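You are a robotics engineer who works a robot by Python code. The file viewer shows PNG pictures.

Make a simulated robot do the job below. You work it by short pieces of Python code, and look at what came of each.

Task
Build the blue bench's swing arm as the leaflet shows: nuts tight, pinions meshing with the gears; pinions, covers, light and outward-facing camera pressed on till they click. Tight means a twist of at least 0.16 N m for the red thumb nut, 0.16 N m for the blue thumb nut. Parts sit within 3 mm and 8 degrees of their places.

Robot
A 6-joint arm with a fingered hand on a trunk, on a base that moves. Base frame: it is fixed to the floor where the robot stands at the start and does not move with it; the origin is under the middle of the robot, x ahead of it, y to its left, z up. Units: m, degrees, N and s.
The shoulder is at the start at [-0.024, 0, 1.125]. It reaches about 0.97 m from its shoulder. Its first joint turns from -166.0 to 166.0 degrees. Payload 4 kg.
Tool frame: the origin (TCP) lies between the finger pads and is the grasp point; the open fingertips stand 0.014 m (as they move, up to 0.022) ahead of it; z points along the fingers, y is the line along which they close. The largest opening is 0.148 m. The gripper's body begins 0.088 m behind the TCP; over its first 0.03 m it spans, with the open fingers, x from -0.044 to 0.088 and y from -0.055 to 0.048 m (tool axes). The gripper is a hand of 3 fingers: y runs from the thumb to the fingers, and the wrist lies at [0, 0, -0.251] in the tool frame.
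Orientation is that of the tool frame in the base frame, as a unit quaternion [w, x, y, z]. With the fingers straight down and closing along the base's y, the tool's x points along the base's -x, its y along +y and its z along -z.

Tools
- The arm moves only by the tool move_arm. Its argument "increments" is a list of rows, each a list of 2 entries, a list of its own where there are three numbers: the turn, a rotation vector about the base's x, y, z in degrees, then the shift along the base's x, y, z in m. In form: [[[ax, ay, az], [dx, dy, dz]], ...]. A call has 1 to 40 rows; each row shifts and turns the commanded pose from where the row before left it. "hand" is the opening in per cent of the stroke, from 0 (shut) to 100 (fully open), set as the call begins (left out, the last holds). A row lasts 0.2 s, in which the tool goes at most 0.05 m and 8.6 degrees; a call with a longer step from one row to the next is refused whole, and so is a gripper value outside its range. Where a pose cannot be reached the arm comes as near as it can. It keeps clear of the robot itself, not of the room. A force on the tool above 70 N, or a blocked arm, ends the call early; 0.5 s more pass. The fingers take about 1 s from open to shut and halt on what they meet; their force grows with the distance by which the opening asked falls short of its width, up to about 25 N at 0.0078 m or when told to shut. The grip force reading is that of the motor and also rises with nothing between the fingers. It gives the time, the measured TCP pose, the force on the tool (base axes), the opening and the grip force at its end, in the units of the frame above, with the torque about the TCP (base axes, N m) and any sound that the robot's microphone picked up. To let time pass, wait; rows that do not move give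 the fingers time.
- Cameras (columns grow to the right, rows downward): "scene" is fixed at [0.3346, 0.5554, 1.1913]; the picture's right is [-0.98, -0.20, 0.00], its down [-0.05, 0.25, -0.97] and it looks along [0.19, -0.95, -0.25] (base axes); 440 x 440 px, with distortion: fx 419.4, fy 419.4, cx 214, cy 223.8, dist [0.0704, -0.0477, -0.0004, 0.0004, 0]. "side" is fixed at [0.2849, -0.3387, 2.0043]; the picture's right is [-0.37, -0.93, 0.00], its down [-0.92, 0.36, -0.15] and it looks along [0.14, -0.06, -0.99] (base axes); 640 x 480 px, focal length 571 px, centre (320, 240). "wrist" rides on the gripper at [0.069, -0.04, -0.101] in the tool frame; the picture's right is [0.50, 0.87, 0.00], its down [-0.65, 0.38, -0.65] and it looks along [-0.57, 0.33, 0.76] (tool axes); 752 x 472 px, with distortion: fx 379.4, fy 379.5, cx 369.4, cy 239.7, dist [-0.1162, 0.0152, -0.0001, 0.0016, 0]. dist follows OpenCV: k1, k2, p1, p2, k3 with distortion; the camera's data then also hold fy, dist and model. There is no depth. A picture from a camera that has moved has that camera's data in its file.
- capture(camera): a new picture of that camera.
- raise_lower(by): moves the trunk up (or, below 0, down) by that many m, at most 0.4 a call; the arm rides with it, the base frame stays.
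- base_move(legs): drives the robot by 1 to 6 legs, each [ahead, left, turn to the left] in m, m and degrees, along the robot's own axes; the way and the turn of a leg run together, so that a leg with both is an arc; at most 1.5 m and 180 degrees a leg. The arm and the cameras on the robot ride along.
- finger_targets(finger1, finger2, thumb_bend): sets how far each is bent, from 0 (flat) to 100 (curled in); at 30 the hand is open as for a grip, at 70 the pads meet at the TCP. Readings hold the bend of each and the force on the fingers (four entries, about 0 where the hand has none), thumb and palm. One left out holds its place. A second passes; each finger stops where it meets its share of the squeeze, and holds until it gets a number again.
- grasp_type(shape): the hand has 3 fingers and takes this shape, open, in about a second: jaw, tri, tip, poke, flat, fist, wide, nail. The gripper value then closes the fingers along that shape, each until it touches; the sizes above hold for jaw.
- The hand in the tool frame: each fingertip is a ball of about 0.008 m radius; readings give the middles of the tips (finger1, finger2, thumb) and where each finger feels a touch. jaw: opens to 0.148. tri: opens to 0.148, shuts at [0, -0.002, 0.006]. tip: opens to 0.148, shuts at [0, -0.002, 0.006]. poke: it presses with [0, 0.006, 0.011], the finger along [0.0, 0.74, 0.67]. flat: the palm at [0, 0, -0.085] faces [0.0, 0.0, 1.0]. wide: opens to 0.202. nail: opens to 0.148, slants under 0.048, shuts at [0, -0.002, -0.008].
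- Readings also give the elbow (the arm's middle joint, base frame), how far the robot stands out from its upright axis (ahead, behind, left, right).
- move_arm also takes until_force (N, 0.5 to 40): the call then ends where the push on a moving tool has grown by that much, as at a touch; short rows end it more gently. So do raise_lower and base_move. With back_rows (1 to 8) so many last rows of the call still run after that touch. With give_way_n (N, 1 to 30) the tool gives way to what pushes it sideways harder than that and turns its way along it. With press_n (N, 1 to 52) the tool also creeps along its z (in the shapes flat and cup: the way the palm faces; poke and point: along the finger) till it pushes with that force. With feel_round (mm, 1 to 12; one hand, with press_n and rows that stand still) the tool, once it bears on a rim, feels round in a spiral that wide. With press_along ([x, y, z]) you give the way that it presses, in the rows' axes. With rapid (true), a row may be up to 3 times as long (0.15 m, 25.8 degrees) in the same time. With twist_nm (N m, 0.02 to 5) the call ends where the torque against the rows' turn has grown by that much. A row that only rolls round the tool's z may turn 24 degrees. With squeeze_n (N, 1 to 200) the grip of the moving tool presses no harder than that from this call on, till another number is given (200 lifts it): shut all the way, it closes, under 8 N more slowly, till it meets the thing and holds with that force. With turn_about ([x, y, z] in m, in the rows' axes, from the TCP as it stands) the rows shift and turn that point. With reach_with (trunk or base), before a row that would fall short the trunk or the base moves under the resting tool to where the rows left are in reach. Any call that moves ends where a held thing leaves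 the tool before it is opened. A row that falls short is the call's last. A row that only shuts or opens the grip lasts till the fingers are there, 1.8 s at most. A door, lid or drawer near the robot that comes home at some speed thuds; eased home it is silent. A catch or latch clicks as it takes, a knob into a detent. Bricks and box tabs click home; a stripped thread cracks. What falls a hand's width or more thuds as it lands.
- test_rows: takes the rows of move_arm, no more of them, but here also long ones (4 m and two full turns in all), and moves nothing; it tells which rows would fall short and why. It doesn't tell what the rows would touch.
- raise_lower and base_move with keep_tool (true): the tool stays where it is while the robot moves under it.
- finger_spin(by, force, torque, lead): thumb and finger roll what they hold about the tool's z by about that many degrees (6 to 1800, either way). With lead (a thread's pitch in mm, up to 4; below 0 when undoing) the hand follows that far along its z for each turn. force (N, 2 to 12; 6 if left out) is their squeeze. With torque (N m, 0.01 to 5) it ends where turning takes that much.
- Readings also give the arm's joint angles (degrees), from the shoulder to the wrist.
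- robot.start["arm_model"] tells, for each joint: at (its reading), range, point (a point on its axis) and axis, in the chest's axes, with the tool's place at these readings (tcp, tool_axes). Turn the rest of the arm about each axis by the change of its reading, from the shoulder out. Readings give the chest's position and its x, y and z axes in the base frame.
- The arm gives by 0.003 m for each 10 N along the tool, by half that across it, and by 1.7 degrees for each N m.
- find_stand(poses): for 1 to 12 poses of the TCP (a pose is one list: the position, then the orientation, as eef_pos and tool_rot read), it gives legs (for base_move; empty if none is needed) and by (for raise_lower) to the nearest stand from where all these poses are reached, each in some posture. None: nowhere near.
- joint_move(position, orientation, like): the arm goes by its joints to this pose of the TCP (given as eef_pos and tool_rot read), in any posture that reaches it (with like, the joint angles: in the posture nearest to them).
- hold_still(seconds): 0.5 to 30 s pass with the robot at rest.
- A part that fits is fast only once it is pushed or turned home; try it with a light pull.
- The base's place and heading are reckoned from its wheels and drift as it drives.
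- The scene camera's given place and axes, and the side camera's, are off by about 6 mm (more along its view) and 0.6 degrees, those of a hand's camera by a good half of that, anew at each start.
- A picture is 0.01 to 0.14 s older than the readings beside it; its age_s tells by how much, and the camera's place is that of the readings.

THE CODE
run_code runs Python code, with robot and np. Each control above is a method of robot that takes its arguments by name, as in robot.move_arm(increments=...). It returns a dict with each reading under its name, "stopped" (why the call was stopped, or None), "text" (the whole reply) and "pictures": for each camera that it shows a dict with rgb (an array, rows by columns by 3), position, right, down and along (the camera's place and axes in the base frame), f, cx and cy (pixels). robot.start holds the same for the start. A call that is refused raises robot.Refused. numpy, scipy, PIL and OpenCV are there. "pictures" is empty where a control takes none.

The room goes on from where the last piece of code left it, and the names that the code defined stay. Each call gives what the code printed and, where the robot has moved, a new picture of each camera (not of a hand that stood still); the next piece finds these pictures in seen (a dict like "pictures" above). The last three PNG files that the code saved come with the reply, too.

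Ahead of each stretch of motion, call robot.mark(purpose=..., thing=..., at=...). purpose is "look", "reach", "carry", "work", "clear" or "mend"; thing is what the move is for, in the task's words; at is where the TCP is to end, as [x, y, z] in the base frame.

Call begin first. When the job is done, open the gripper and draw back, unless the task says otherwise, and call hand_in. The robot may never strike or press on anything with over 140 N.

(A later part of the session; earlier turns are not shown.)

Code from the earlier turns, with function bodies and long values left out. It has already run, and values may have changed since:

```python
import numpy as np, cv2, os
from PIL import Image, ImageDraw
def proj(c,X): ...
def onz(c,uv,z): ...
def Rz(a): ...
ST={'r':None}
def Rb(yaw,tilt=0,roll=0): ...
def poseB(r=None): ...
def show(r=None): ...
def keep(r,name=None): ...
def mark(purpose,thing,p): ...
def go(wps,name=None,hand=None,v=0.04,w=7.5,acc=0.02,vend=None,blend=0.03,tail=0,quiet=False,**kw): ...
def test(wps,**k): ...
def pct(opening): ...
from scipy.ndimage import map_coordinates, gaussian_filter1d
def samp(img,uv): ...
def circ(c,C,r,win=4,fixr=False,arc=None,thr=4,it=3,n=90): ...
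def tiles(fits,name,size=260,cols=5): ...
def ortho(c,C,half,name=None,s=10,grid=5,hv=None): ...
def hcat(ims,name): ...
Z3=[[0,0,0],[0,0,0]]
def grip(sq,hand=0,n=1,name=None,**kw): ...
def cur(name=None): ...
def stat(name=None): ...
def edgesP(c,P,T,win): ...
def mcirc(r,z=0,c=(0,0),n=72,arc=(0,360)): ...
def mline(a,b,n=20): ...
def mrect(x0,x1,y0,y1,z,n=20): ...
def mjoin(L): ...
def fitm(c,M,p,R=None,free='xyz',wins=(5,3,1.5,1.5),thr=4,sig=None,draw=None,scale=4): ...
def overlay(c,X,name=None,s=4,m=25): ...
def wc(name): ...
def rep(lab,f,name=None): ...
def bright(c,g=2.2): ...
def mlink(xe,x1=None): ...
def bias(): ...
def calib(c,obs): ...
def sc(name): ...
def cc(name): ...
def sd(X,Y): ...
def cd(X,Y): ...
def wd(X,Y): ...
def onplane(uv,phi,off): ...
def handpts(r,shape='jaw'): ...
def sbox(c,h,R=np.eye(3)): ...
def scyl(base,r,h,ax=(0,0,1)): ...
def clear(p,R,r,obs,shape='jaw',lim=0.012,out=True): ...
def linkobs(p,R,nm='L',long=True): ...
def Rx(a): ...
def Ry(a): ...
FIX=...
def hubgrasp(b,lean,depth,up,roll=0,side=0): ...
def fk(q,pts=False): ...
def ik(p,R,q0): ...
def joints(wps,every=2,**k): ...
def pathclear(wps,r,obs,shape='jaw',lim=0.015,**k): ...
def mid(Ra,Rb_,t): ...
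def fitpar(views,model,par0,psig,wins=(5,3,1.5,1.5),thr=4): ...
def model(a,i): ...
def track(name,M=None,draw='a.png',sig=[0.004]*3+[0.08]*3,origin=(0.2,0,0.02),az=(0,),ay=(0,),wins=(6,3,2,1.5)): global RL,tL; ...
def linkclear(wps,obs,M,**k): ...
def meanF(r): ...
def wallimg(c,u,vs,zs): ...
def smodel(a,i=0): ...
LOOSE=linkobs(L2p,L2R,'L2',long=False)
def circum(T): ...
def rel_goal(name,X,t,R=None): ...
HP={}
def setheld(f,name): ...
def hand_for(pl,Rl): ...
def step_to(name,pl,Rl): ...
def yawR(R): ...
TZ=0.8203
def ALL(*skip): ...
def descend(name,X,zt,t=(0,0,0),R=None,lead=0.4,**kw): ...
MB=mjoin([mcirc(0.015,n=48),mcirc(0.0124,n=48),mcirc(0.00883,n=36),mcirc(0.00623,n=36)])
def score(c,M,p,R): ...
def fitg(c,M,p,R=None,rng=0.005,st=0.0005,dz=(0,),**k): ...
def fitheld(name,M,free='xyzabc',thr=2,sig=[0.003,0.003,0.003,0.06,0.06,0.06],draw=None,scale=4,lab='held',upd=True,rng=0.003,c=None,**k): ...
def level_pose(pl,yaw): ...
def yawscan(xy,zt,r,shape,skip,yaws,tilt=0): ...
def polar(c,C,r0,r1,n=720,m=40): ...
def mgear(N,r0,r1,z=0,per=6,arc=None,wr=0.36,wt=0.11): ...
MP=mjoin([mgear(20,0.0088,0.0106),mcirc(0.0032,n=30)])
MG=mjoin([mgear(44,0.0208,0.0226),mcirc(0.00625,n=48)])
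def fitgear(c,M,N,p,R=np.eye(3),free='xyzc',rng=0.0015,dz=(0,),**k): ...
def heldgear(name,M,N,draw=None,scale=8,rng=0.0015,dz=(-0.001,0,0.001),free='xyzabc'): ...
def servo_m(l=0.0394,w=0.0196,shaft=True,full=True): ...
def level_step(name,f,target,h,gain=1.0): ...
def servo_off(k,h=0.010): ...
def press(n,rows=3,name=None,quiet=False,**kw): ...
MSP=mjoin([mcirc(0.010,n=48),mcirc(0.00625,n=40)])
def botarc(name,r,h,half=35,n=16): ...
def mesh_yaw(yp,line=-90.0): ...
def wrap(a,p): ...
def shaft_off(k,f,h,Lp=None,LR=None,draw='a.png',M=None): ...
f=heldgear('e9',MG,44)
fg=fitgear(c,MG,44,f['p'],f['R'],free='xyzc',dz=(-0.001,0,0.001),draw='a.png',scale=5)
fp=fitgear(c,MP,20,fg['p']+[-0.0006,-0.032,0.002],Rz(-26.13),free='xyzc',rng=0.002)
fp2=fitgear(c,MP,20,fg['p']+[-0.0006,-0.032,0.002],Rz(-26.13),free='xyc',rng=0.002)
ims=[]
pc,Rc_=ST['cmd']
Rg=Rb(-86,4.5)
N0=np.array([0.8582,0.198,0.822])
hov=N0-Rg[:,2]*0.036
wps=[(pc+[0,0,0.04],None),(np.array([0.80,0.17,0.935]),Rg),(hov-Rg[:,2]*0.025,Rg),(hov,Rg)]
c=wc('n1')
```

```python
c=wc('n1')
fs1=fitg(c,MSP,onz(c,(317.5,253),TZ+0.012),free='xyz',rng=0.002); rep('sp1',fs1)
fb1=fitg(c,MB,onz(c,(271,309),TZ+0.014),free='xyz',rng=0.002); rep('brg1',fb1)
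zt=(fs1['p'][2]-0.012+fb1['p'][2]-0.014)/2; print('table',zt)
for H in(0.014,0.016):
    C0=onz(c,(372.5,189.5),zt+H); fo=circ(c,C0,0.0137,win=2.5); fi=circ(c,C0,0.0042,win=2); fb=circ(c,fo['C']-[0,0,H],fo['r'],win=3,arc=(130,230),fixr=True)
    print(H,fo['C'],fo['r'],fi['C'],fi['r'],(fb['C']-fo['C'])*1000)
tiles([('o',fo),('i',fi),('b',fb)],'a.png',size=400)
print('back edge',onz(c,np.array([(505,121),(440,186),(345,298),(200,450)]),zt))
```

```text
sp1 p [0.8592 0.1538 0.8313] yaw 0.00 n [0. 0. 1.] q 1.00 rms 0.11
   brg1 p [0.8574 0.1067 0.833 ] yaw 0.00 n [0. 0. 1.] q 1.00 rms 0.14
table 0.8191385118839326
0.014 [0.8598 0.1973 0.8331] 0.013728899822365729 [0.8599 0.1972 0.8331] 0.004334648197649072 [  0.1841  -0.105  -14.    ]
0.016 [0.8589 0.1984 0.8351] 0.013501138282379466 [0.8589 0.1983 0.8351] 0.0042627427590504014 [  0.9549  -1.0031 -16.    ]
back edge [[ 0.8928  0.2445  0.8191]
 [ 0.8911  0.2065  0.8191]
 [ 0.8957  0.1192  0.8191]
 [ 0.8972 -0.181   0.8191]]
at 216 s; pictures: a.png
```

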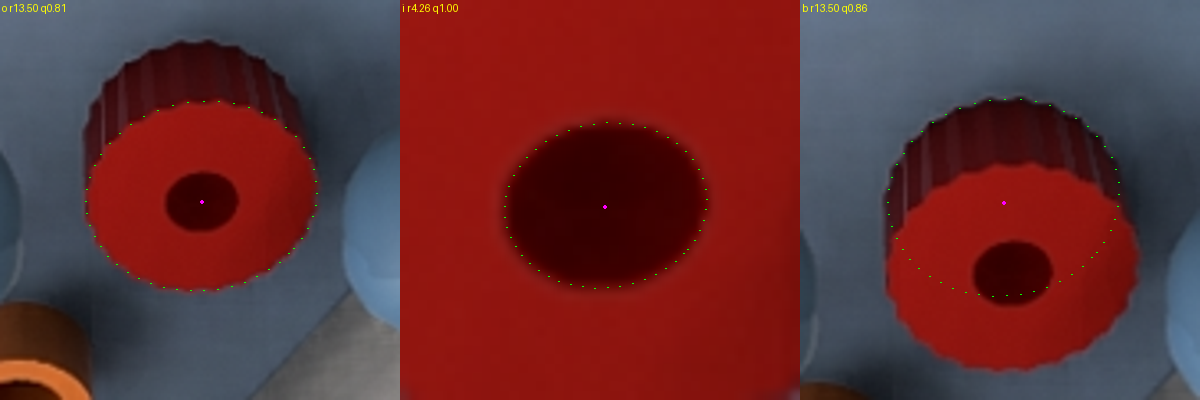

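```python
Nc=np.array([0.8598,0.1973,0.8331]); LOOSE['sp1']=scyl([*fs1['p'][:2],TZ],0.010,0.012); LOOSE['brg1']=scyl([*fb1['p'][:2],TZ],0.015,0.014)
def mnut(z=0,arc=None,n=96):
    a=np.linspace(0,2*np.pi,n,endpoint=False)+np.pi/n
    if arc is not None: a=a[np.abs(wrap(np.degrees(a)-arc[0],360))<=arc[1]]
    r=lambda a:0.0137+0.0003*np.cos(24*a); P=lambda a:np.c_[r(a)*np.cos(a),r(a)*np.sin(a),z+0*a]; T=P(a+1e-4)-P(a-1e-4)
    return P(a),T/np.linalg.norm(T,axis=1,keepdims=True)
MN=mjoin([mnut(),mcirc(0.00432,n=40)])
f=fitgear(c,MN,24,Nc,free='xyzc',draw='a.png',scale=8); rep('nut',f,'n1'); fn=f
wps=descend('n1',Nc,0.8215,t=(0,-0.0003,-0.008))
pathclear(wps,0.026,ALL('red','bench'),'nail',lim=0.015)
r=go(wps,'n2',v=0.006,acc=0.005,vend=0.001,blend=0.008,until_force=3)
f=fitgear(wc('n2'),MN,24,fn['p'],fn['R'],rng=0.003,dz=(-0.002,0,0.002)); rep('nut',f,'n2'); setheld(f,'n2')
```

```text
nut p [0.8598 0.1973 0.8332] yaw -3.74 n [0. 0. 1.] q 0.98 rms 0.21 tool mm [-2.27  3.39 24.71]
   path sp1 f2dist 5.6 [0.862 0.196 0.822]
   path wall f2mid 5.7 [0.862 0.196 0.833]
t 217.6 p [0.8616 0.1964 0.8216] yaw -86.0 z [ 0.082  0.001 -0.997] F [-1.4  0.4  1.3] M [ 0.01 -0.    0.04] open 0.0352 gf 0.1 stop None
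   ff [0.1, 0.0, 0.1, 0.0, 1.4, 0.1] tips [[0.0224, 0.0131, -0.0084], [-0.0217, 0.0133, -0.008], [0.0, -0.0261, -0.0072]] q [-20.7, 57.4, 0.0, 63.2, -5.6, 48.1, 20.2]
   > touch: [-, -, [0.0002, -0.027, -0.0005]]
   > joints allow a turn about the tool's z of: [150.0, -190.0]
   read-cmd mm [-0.2  0.3 -0.2]
   nut p [0.8604 0.1974 0.8329] yaw -3.76 n [0. 0. 1.] q 1.00 rms 0.22 tool mm [ -0.14  -0.86 -12.09]
at 218 s; pictures: scene, wrist, side, a.png
```

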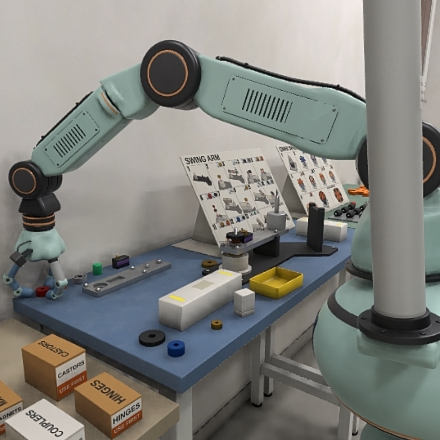

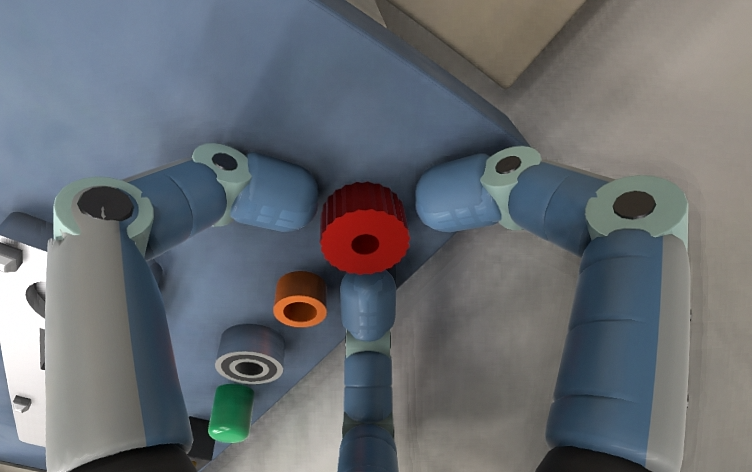

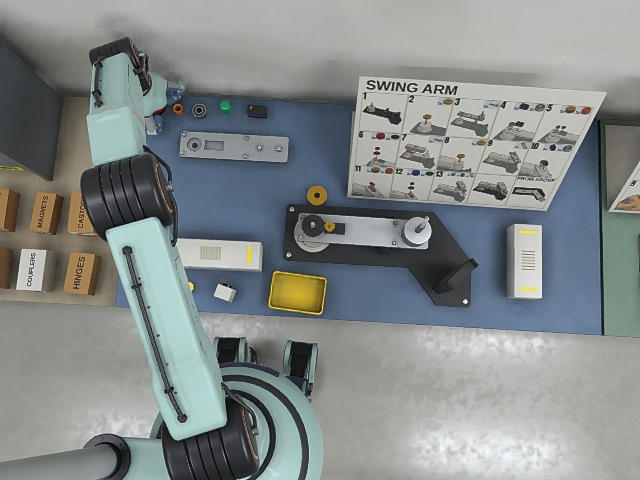

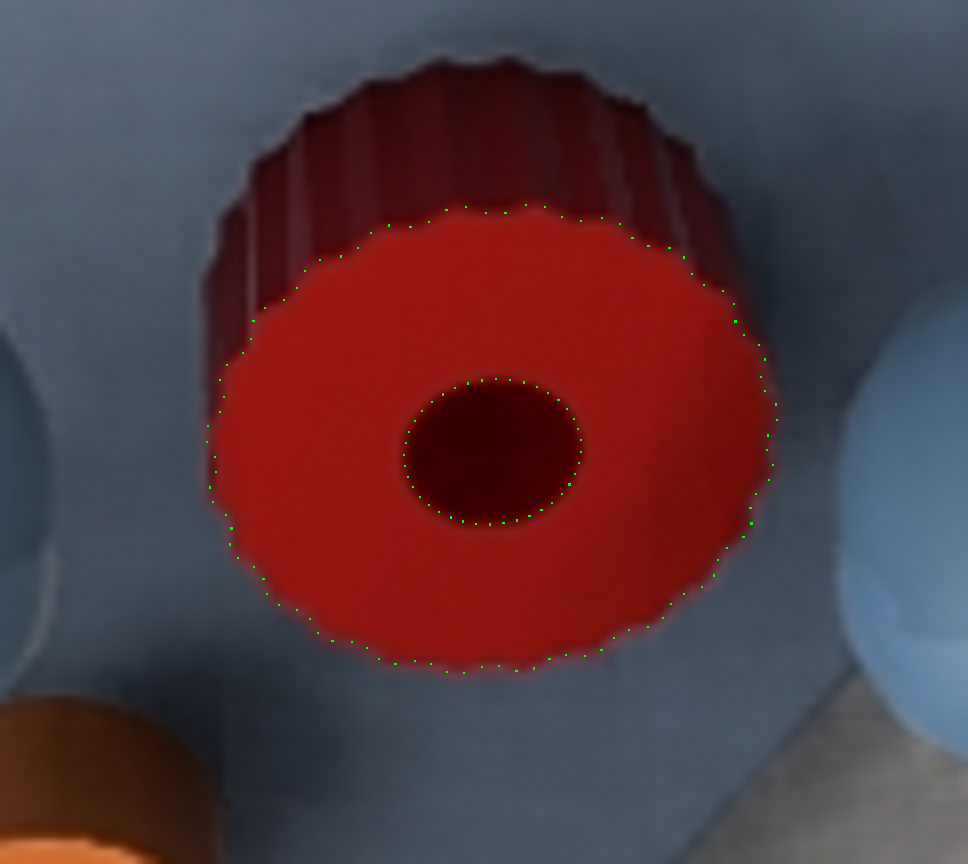

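```python
pc,Rc_=ST['cmd']
r=robot.move_arm(increments=[Z3,[[0,0,0],[0,0,-0.001]],Z3],hand=0,squeeze_n=7); keep(r); show(r); ST['cmd']=(pc+[0,0,-0.001],Rc_)
mark('carry','red thumb nut',[0.6067,-0.1563,0.932])
go([(ST['cmd'][0]+[-0.004,0,0.025],None)],'n3',v=0.008,acc=0.008)
def heldnut(name,draw=None,rng=0.0015,dz=(-0.001,0,0.001),p0=None):
    p,R=cur(name); c=wc(name); f=fitgear(c,MN,24,p+R@HP['t'] if p0 is None else p0,R@HP['R'] if p0 is None else np.eye(3),free='xyzc',rng=rng,dz=dz)
    az=np.degrees(np.arctan2(*(c['position']-f['p'])[[1,0]]))-yawR(f['R']); Mb=mnut(-0.014,(az,28),192)
    f=fitm(c,mjoin([MN,Mb]),f['p'],f['R'],free='xyzabc',wins=(2.5,1.5,1.2),thr=2,draw=draw,scale=8,sig=[0.003]*3+[0.1,0.1,0.2]); rep('nut',f,name); setheld(f,name); return f
f=heldnut('n3','a.png'); print('axis in tool',HP['R'][:,2])
```

```text
t 219.0 p [0.8618 0.1967 0.8209] yaw -86.0 z [ 0.081  0.003 -0.997] F [ 0.2 -0.8  1.9] M [0.   0.02 0.  ] open 0.0247 gf 6.8 stop None
   ff [5.1, 5.0, 0.0, 0.0, 5.3, 0.1] tips [[0.0169, 0.0091, -0.0086], [-0.0172, 0.0097, -0.0091], [0.0003, -0.0204, -0.0085]] q [-20.7, 57.5, 0.0, 63.2, -5.6, 48.0, 20.2]
   > touch: [[0.0121, 0.0069, -0.0088], [-0.0116, 0.0076, -0.009], [0.0013, -0.0151, -0.0044]]
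   > joints allow a turn about the tool's z of: [150.0, -190.0]
t 220.3 p [0.8573 0.1981 0.8455] yaw -86.0 z [ 0.082  0.001 -0.997] F [-0.1  0.4  0.9] M [ 0.04 -0.01 -0.03] open 0.0242 gf 6.8 stop None
   ff [4.9, 4.6, 0.0, 0.0, 4.0, 0.1] tips [[0.017, 0.0092, -0.0091], [-0.0154, 0.0081, -0.0097], [0.0003, -0.0204, -0.0085]] q [-21.0, 54.5, 0.0, 65.0, -5.6, 49.2, 20.3]
   > touch: [[0.0127, 0.0058, -0.0085], [-0.0106, 0.0067, -0.0088], [0.0022, -0.0142, -0.0073]]
   > joints allow a turn about the tool's z of: [150.0, -190.0]
   read-cmd mm [-0.5  2.  -0.3]
   nut p [0.8572 0.1977 0.8583] yaw -4.01 n [-0.044 -0.002  0.999] q 0.90 rms 0.19 tool mm [  0.15  -0.18 -12.93]
axis in tool [-0.0015  0.0372 -0.9993]
at 220 s; pictures: scene, wrist, side, a.png
```

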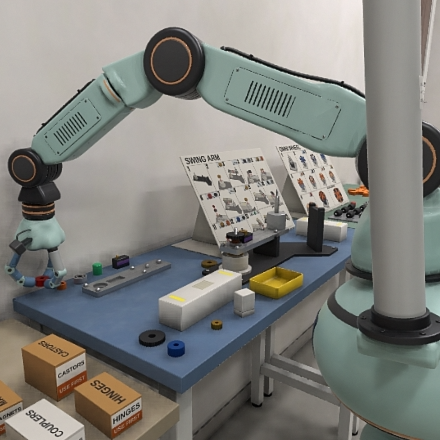

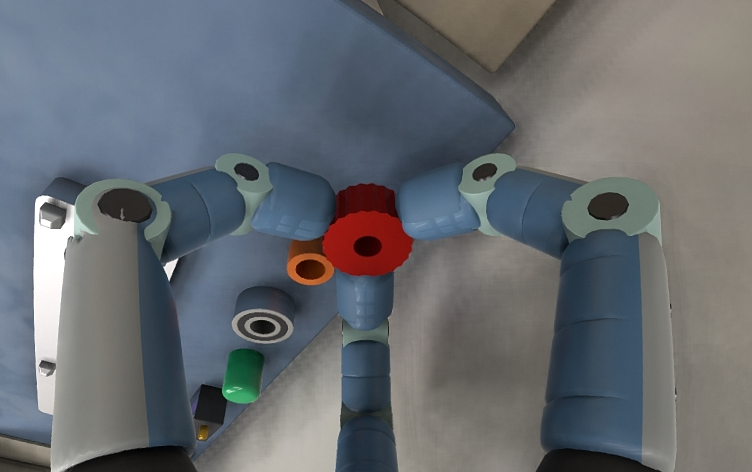

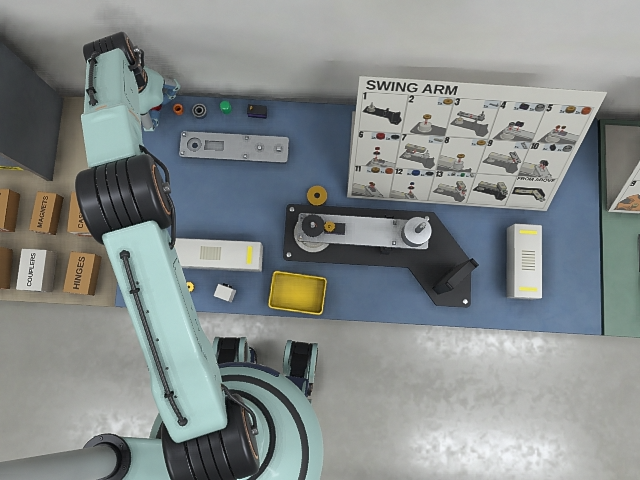

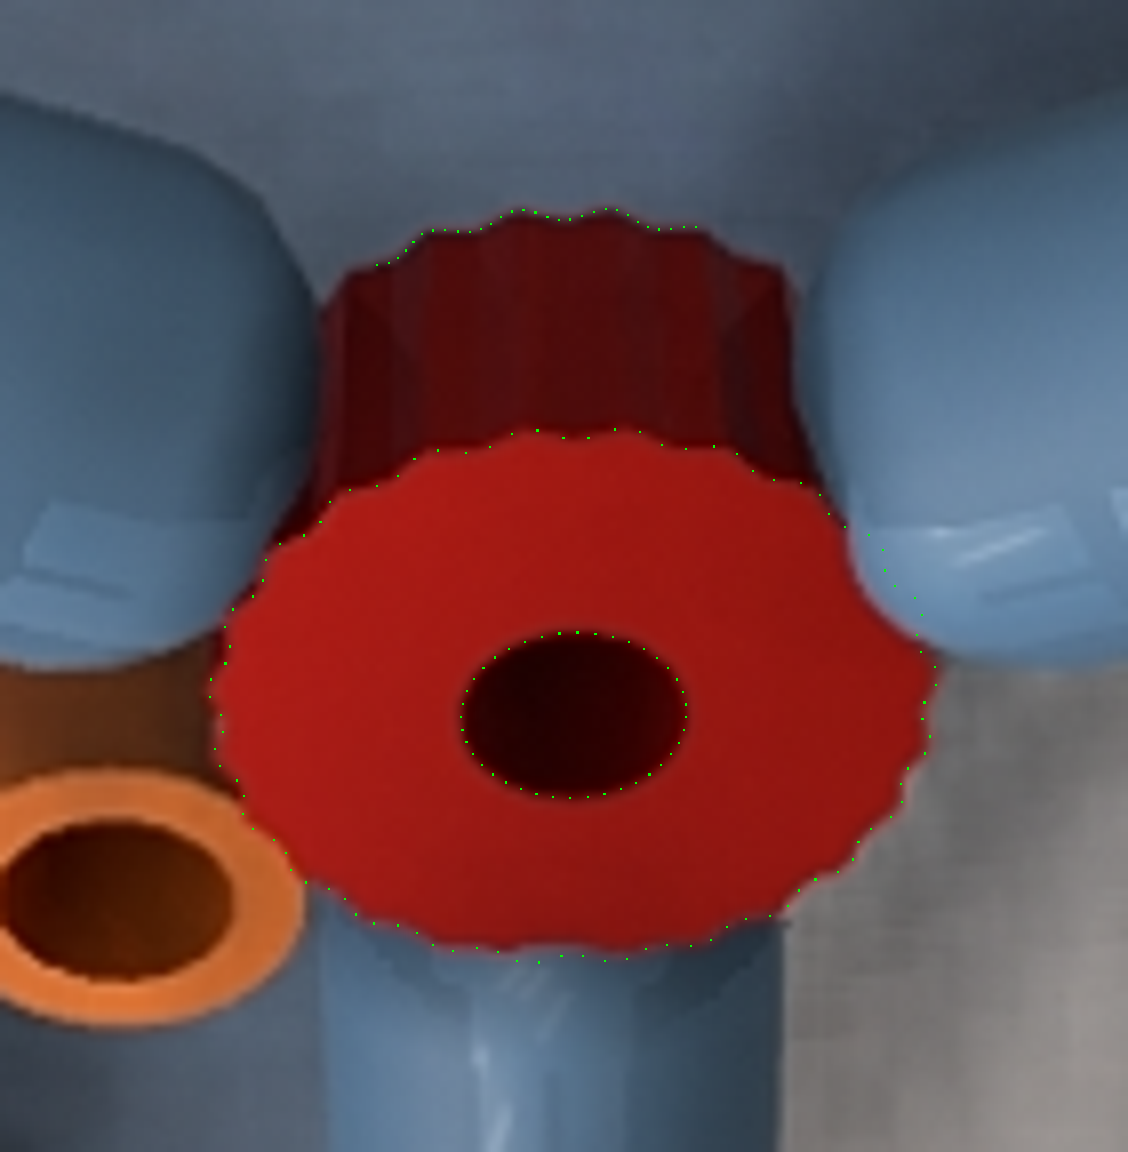

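```python
c=wc('e10'); print([(h,round(float(score(c,mcirc(0.0031,h/1000,n=30),fg['p']+[0,0.0002,0],np.eye(3))),2)) for h in np.arange(13,18,0.5)])
ST['cmd']=((cur('n3')[0]+poseB()[0])/2,ST['cmd'][1]); pc,Rc_=ST['cmd']
pg,Rg=level_pose([0.6078,-0.1562,0.9337+0.008+0.014],-60); print(pg,Rg[:,2])
wps=[(pc+[-0.03,-0.01,0.05],None),(np.array([0.645,-0.11,0.975]),mid(Rc_,Rg,0.9)),(pg+[0,0,0.016],Rg),(pg,Rg)]
pathclear(wps,0.02,ALL('red'),'nail',lim=0.02)
go(wps,'n4',v=0.048,acc=0.018,blend=0.03)
f=heldnut('n4')
def gear_off(k,f,h,fg,draw='a.png'):
    c=wc(k); g=fitgear(c,mjoin([mgear(44,0.0208,0.0226)]),44,fg['p'],fg['R'],free='xyzc',rng=0.003,dz=(-0.001,0,0.001),draw=draw,scale=6,thr=2); rep('gear',g)
    d=f['p']-h*f['R'][:,2]-g['p']; print('   bottom - gear top mm',d*1000); return g,d
g,d=gear_off('n4',f,0.014,fg)
```

```text
[(np.float64(13.0), 4.77), (np.float64(13.5), 4.73), (np.float64(14.0), 3.48), (np.float64(14.5), 2.62), (np.float64(15.0), 3.98), (np.float64(15.5), 5.76), (np.float64(16.0), 5.88), (np.float64(16.5), 4.36), (np.float64(17.0), 3.49), (np.float64(17.5), 3.04)]
[ 0.6085 -0.156   0.9428] [ 0.0329  0.0173 -0.9993]
   path wall wrist 10.8 [0.858 0.198 0.845]
   path sh1 thtip 14.8 [ 0.608 -0.156  0.943]
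   path sp1 f2dist 19.3 [0.858 0.198 0.845]
t 223.5 p [ 0.6087 -0.1576  0.9443] yaw -60.3 z [ 0.032  0.015 -0.999] F [ 0.3 -0.1  0.8] M [-0.01  0.    0.01] open 0.0245 gf 6.8 stop None
   ff [4.9, 4.2, 0.0, 0.1, 4.2, 0.0] tips [[0.017, 0.0092, -0.0091], [-0.0154, 0.0081, -0.0097], [0.0002, -0.02, -0.011]] q [19.7, 13.5, 0.0, 126.1, 7.8, 32.0, -55.5]
   > touch: [[0.0118, 0.0065, -0.0095], [-0.0115, 0.0071, -0.0095], [0.0015, -0.0139, -0.0069]]
   > joints allow a turn about the tool's z of: [230.0, -110.0]
   read-cmd mm [ 0.2 -1.6  1.5]
   nut p [ 0.6094 -0.1568  0.9554] yaw 22.34 n [0.033 0.012 0.999] q 0.89 rms 0.23 tool mm [  0.3   -0.04 -13.14]
   gear p [ 0.6056 -0.1543  0.9157] yaw -25.85 n [-0.002 -0.003  1.   ] q 0.40 rms 0.37
   bottom - gear top mm [ 3.3143 -2.6443 25.7484]
at 223 s; pictures: scene, wrist, side, a.png
```

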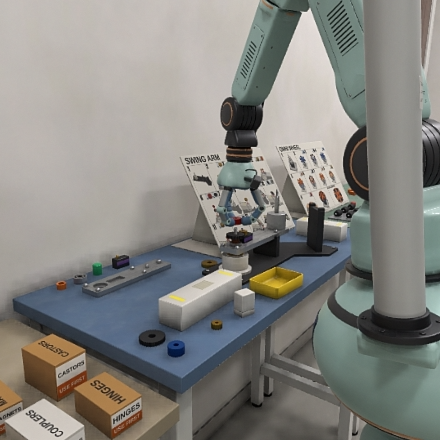

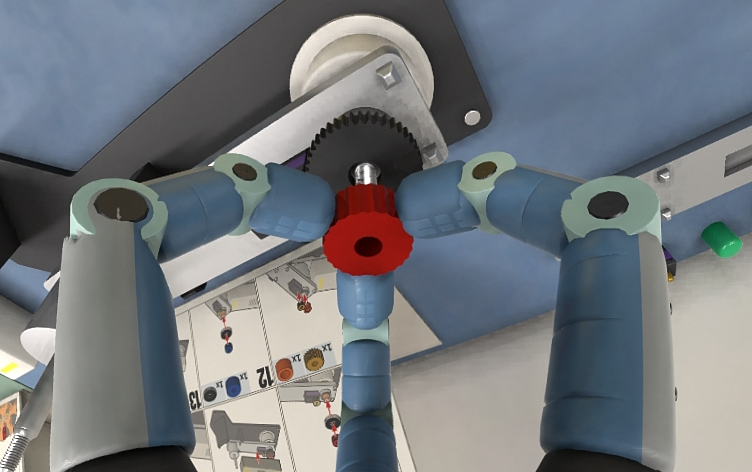

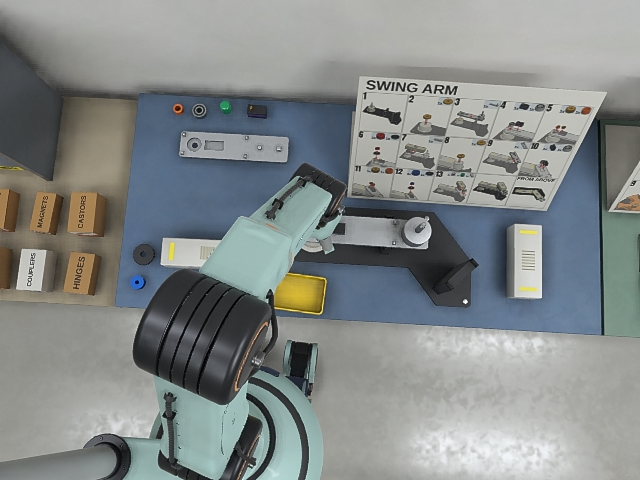

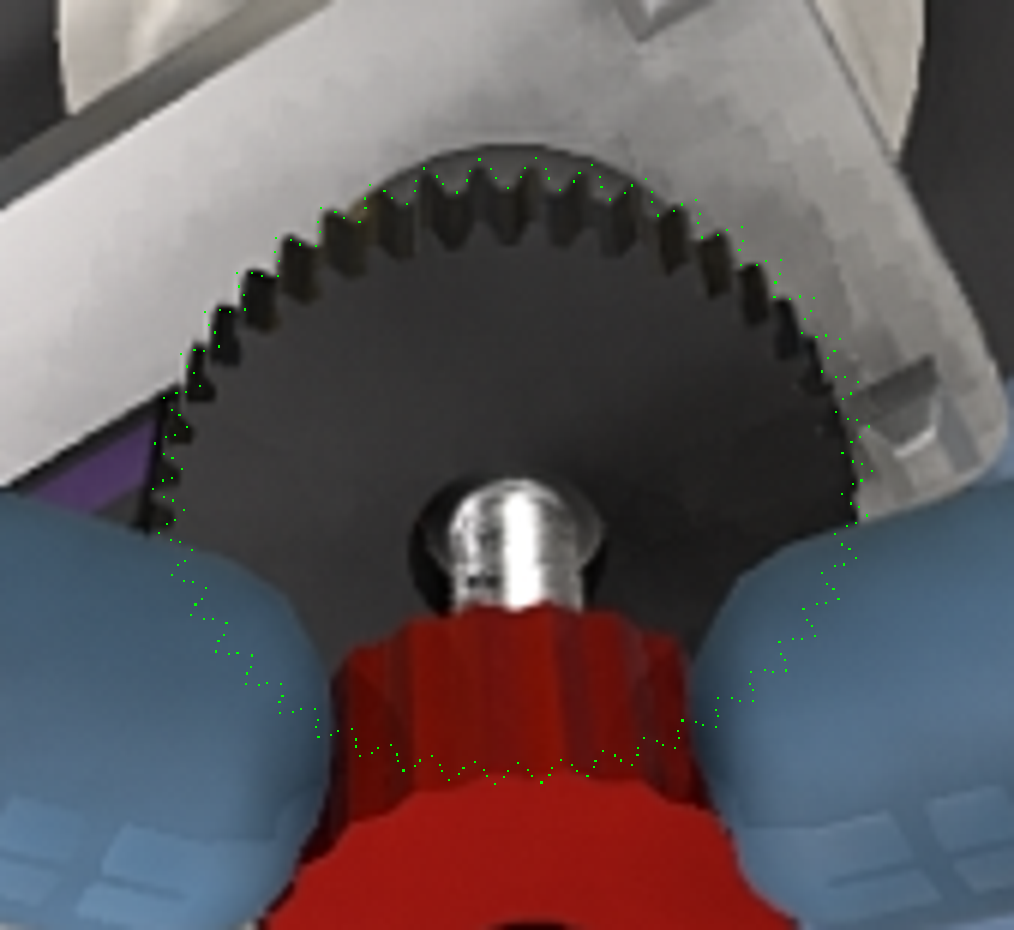

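```python
def stack_model(c,gp,gR,lR):
    "gear frame: visible arcs of the gear and the link's edges"
    az=np.degrees(np.arctan2(*(c['position']-gp)[[1,0]]))-yawR(gR); Q=gR.T@lR
    Lk=mjoin([mline((-0.024,0.028,0),(0.10,0.028,0),30),mline((-0.024,-0.028,0),(0.10,-0.028,0),30),mline((-0.030,-0.021,0),(-0.030,0.021,0),16)])
    return mjoin([mgear(44,0.0208,0.0226,arc=(az,75)),mgear(44,0.0208,0.0226,z=-0.008,arc=(az,45)),mcirc(0.00625,n=24,arc=(az-100,az+100)),(Lk[0]@Q.T+[0,0,-0.028],Lk[1]@Q.T)])
def gear_off(k,f,h,fg,lR,draw='a.png'):
    c=wc(k); gR=Rz(yawR(fg['R'])); g=fitg(c,stack_model(c,fg['p'],gR,lR),fg['p'],gR,free='xyzc',rng=0.003,dz=(-0.002,-0.001,0,0.001,0.002),draw=draw,scale=4,thr=2); rep('gear',g)
    d=f['p']-h*f['R'][:,2]-g['p']; print('   bottom - gear top mm',d*1000); return g,d
f=heldnut('n4','b.png'); print(HP['R'][:,2])
g,d=gear_off('n4',f,0.014,fg,Rz(-89.85))
```

```text
nut p [ 0.6094 -0.1568  0.9554] yaw 22.35 n [0.033 0.012 0.999] q 0.89 rms 0.23 tool mm [  0.3   -0.04 -13.14]
[-0.0081  0.0717 -0.9974]
   gear p [ 0.6077 -0.1559  0.9179] yaw -26.48 n [0. 0. 1.] q 0.68 rms 0.32
   bottom - gear top mm [ 1.1819 -1.0703 23.5202]
at 223 s; pictures: b.png, a.png
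```

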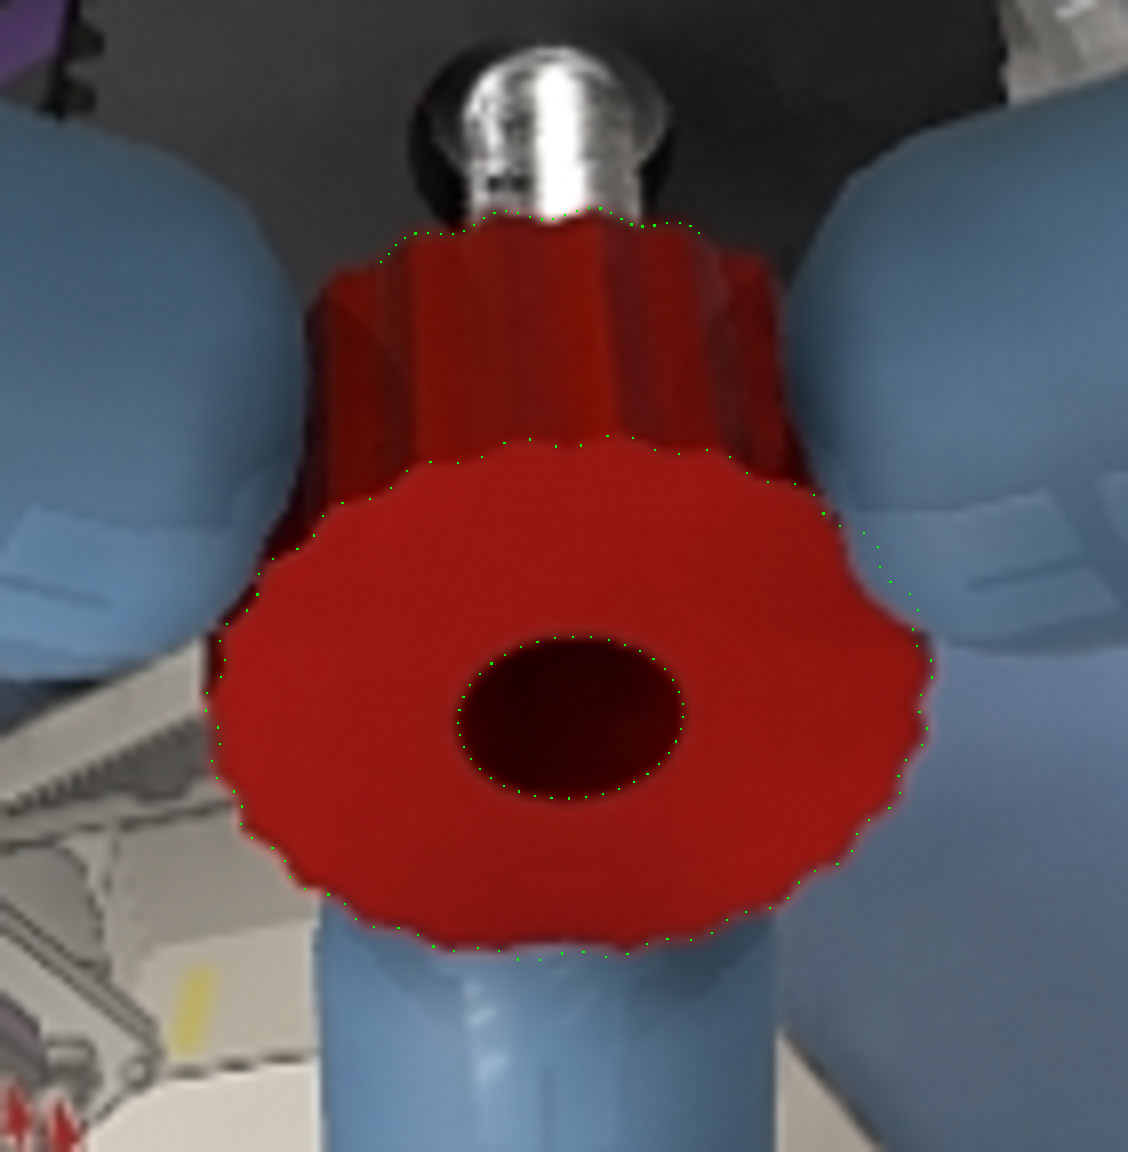

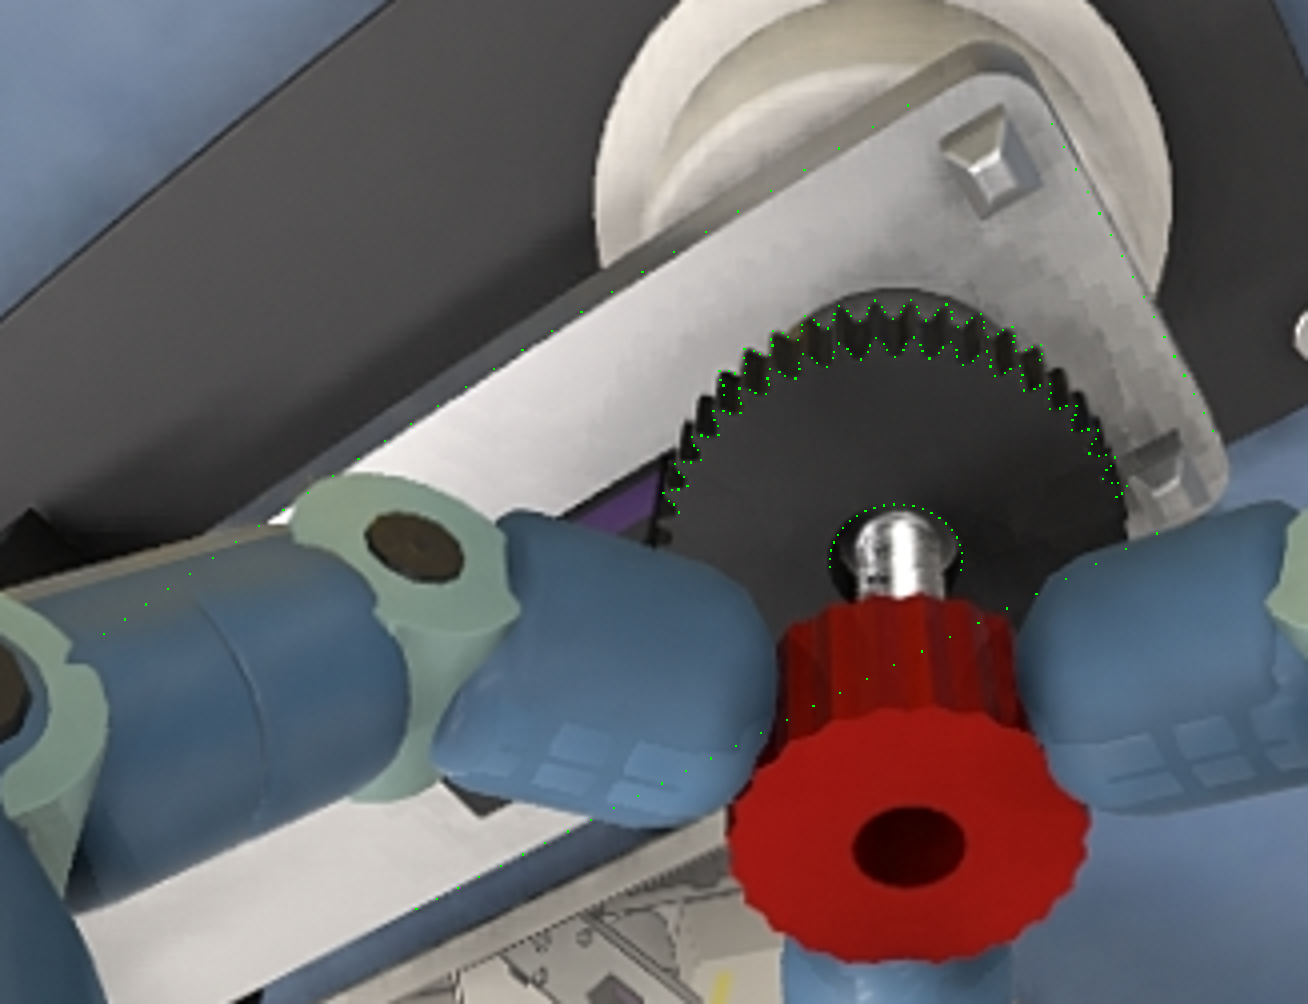

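```python
SO=np.array([0.0001,0.0002,0])
go([level_step('n4',f,g['p']+SO+[0,0,0.0178],0.014,1.0)],'n5',v=0.003,w=1.5,tail=1)
f=heldnut('n5'); g,d=gear_off('n5',f,0.014,g,Rz(-89.85))
```

```text
t 224.3 p [ 0.6079 -0.1564  0.9361] yaw -60.2 z [ 0.072  0.028 -0.997] F [ 0.5  1.  -0.4] M [0.03 0.03 0.03] open 0.0245 gf 7.2 stop None
   ff [4.8, 4.3, 0.0, 0.1, 4.1, 0.0] tips [[0.017, 0.0092, -0.0091], [-0.0154, 0.0081, -0.0097], [0.0002, -0.02, -0.011]] q [20.2, 13.4, 0.0, 128.2, 11.5, 28.4, -59.6]
   > touch: [[0.0125, 0.0065, -0.0091], [-0.0111, 0.0076, -0.0095], [0.0017, -0.0139, -0.006]]
   > joints allow a turn about the tool's z of: [230.0, -110.0]
   read-cmd mm [ 0.6 -1.6 -1. ]
   nut p [ 0.6074 -0.1554  0.9495] yaw 22.32 n [-0.005  0.004  1.   ] q 0.90 rms 0.22 tool mm [  0.31  -0.04 -13.12]
   gear p [ 0.6072 -0.1563  0.9178] yaw -26.60 n [0. 0. 1.] q 0.62 rms 0.30
   bottom - gear top mm [ 0.2512  0.8133 17.7169]
at 224 s; pictures: scene, wrist, side, a.png
```

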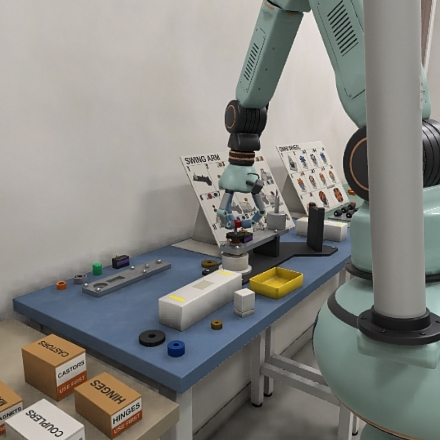

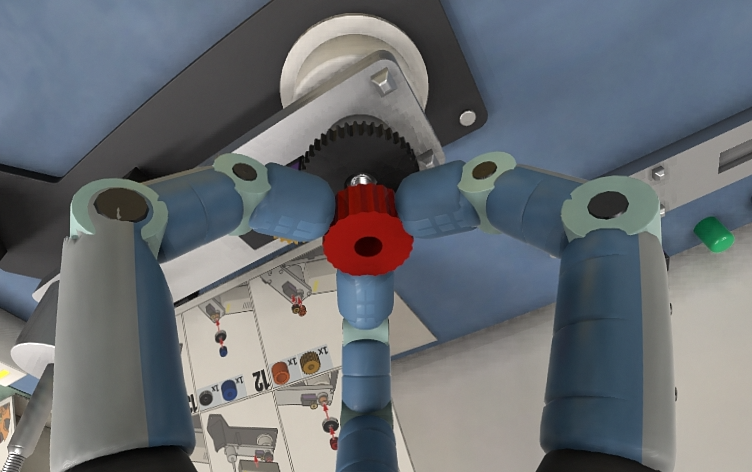

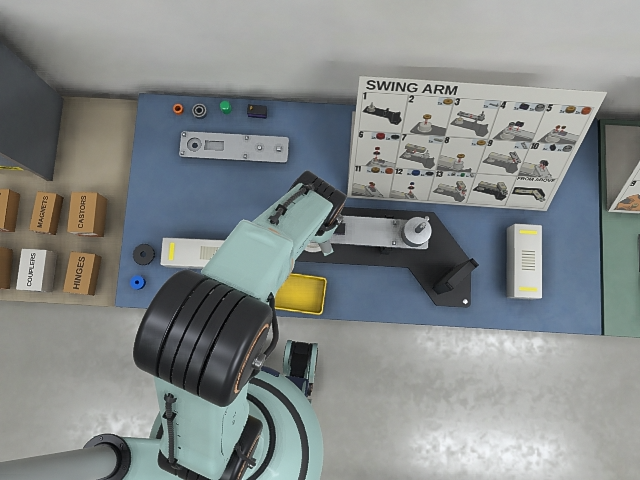

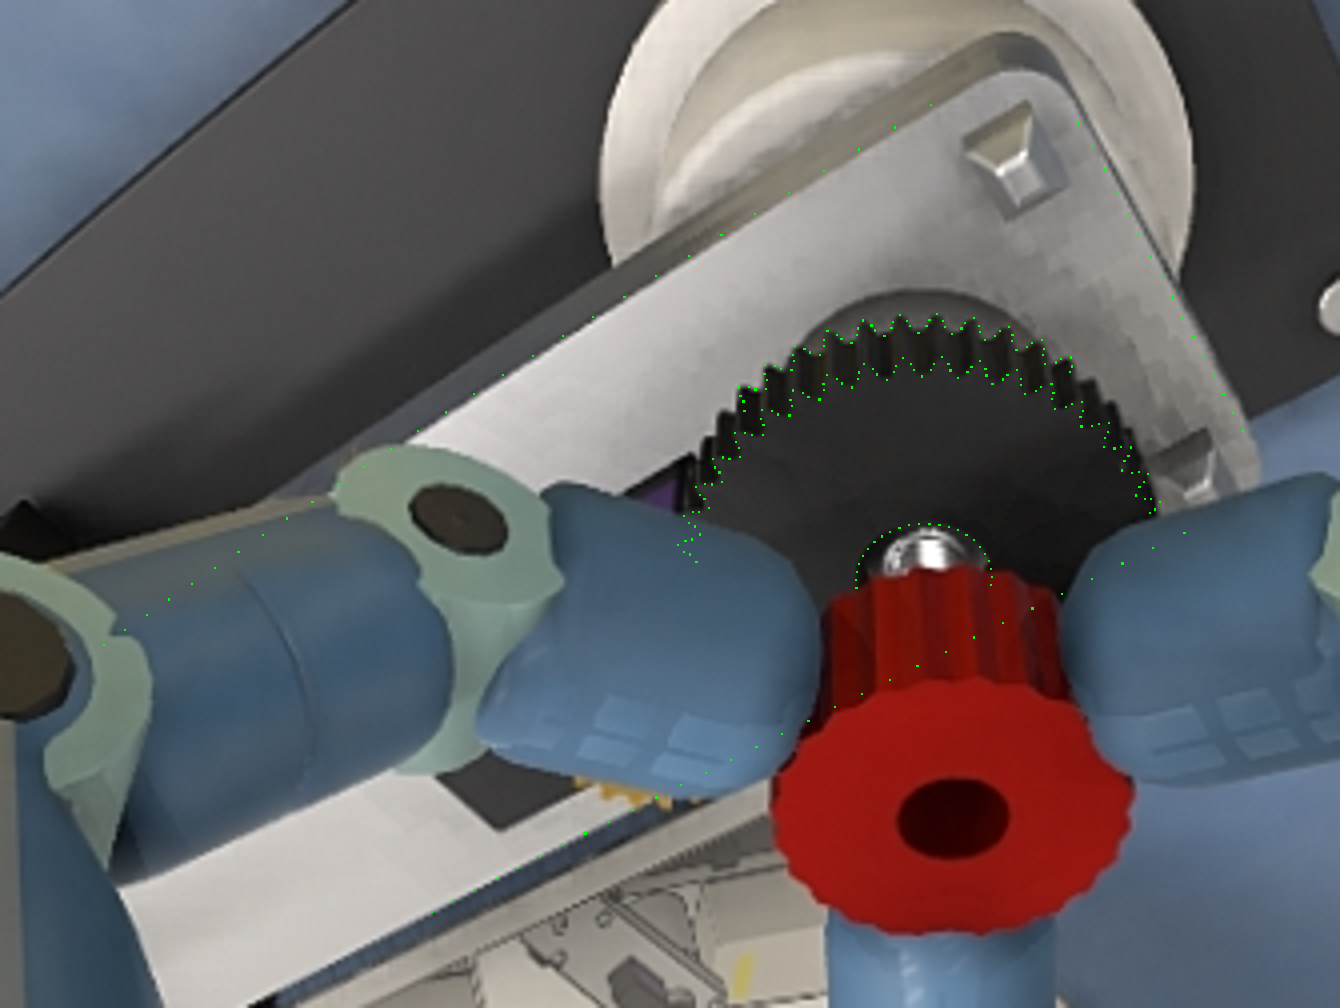

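```python
pc,Rc_=ST['cmd']; e=SO-d
go([(pc+[e[0],e[1],-0.0012],None),(pc+[e[0],e[1],-0.014],None)],'n6',v=0.0012,acc=0.0012,blend=0.0005,until_force=3,tail=2)
f=heldnut('n6'); g,d=gear_off('n6',f,0.014,g,Rz(-89.85))
```

```text
t 227.2 p [ 0.608  -0.156   0.9258] yaw -60.2 z [ 0.072  0.028 -0.997] F [-0.4 -0.1 -2.1] M [0.02 0.06 0.  ] open 0.0245 gf 6.9 stop stopped in row 12: the force on the tool changed by as much as was asked; the commanded pose now lies on the row's line, as far along as the tool got
   ff [4.3, 4.3, 0.0, 0.0, 3.8, 0.1] tips [[0.017, 0.0092, -0.0091], [-0.0167, 0.0081, -0.0091], [0.0001, -0.0202, -0.0087]] q [20.2, 15.1, 0.0, 128.5, 12.2, 26.5, -60.4]
   > touch: [[0.011, 0.0059, -0.0088], [-0.011, 0.0075, -0.0092], [0.002, -0.0146, -0.0062]]
   > joints allow a turn about the tool's z of: [230.0, -110.0]
   > stopped in row 12: the force on the tool changed by as much as was asked; the commanded pose now lies on the row's line, as far along as the tool got
   read-cmd mm [0. 0. 0.]
   nut p [ 0.6071 -0.1555  0.9379] yaw 20.81 n [ 0.    -0.004  1.   ] q 0.93 rms 0.22 tool mm [ -0.04  -0.1  -12.94]
   gear p [ 0.605  -0.1549  0.914 ] yaw -26.66 n [0. 0. 1.] q 0.42 rms 0.32
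   bottom - gear top mm [ 2.0464 -0.4771  9.979 ]
at 227 s; pictures: scene, wrist, side, a.png
```

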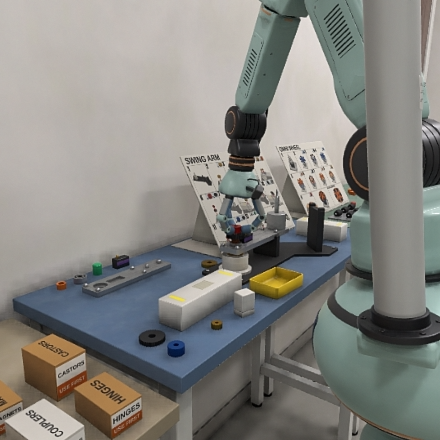

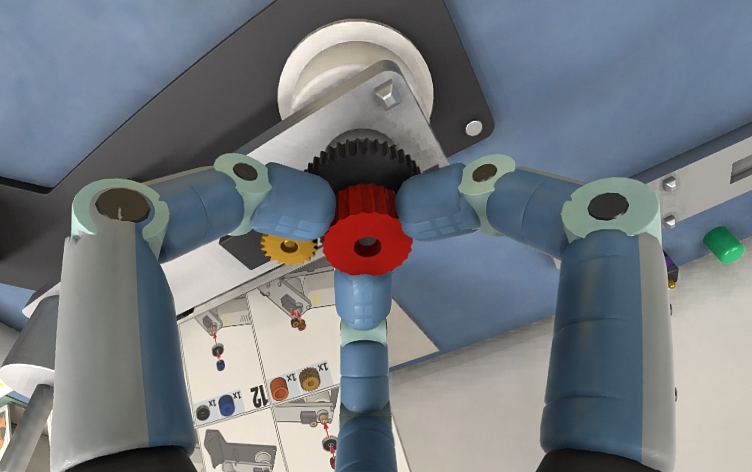

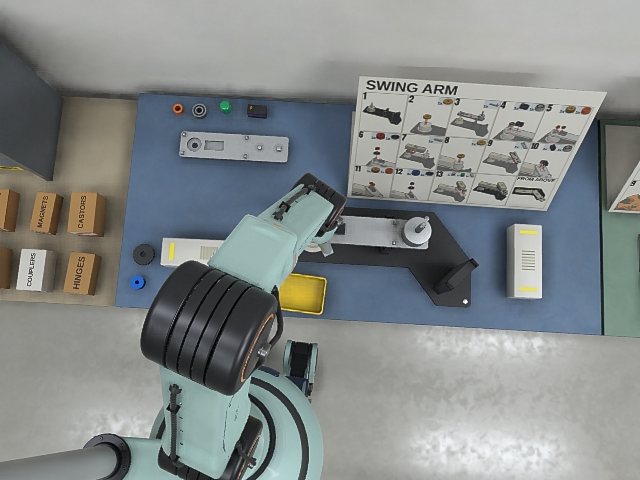

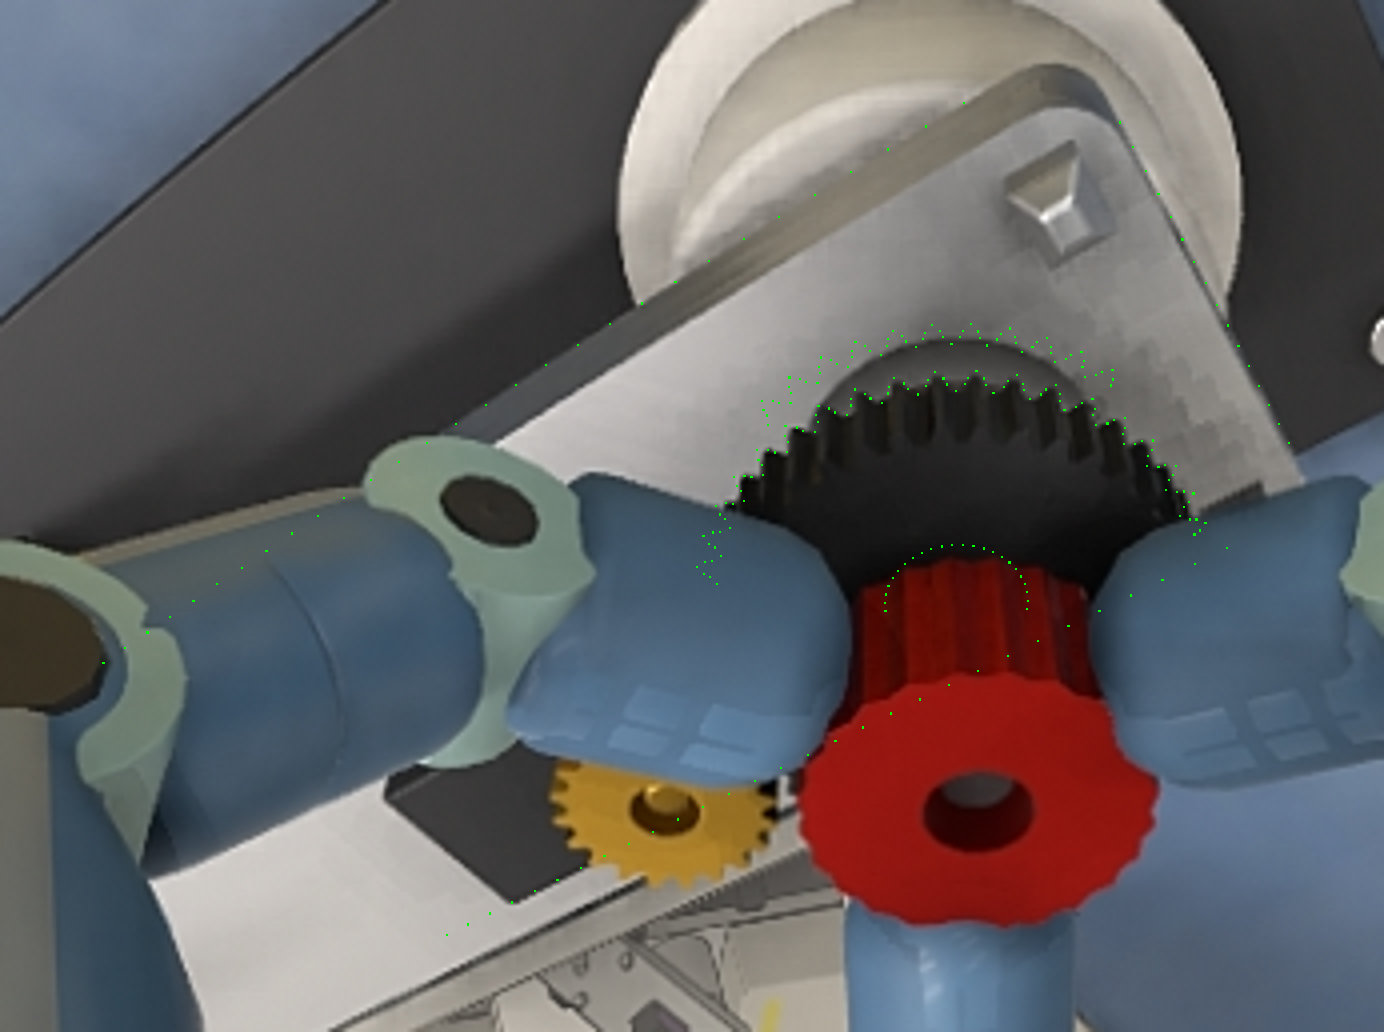

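```python
p0,R0=cur('n6'); pc,Rc_=ST['cmd']
R1=Rb(-60); g1=(pc+(f['p']-R1@[0,-0.0002,-0.0115]-p0),(R1@R0.T)@Rc_)
mark('work','red thumb nut',g1[0])
grip(7,hand=pct(0.031),n=1)
go([g1],'n7',v=0.003,w=2.5,tail=1)
f=heldnut('n7','a.png',rng=0.002,p0=f['p']); stat('n7')
```

```text
t 228.0 p [ 0.6082 -0.1558  0.9245] yaw -60.2 z [ 0.072  0.028 -0.997] F [0.9 0.1 0. ] M [-0.    0.01  0.01] open 0.0295 gf 0.1 stop None
   ff [0.1, 0.2, 0.0, 0.0, 0.0, 0.1] tips [[0.019, 0.0117, -0.0092], [-0.0192, 0.0084, -0.0072], [-0.0005, -0.023, -0.009]] q [20.1, 15.0, 0.0, 128.6, 12.3, 26.4, -60.4]
   > mean force: [0.16, -0.8, -0.62]
   > joints allow a turn about the tool's z of: [230.0, -110.0]
t 228.8 p [ 0.6057 -0.1556  0.927 ] yaw -59.8 z [-0.001  0.003 -1.   ] F [ 0.5  0.  -0.4] M [ 0.02  0.02 -0.03] open 0.0294 gf 0.0 stop None
   ff [0.0, 0.1, 0.0, 0.1, 0.0, 0.0] tips [[0.019, 0.0117, -0.0092], [-0.0194, 0.0085, -0.0072], [-0.0005, -0.023, -0.009]] q [18.5, 16.1, 0.0, 125.9, 4.9, 31.0, -52.6]
   > joints allow a turn about the tool's z of: [220.0, -120.0]
   read-cmd mm [-1.6  0.7 -0.2]
   nut p [ 0.6068 -0.1565  0.9382] yaw 5.92 n [ 0.001 -0.002  1.   ] q 0.96 rms 0.23 tool mm [ -1.02   0.07 -11.77]
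   cam-pose [ 0.6062 -0.1556  0.9264] yaw -59.83 z [-0.0018  0.0019 -1.    ]
at 229 s; pictures: scene, wrist, side, a.png
```

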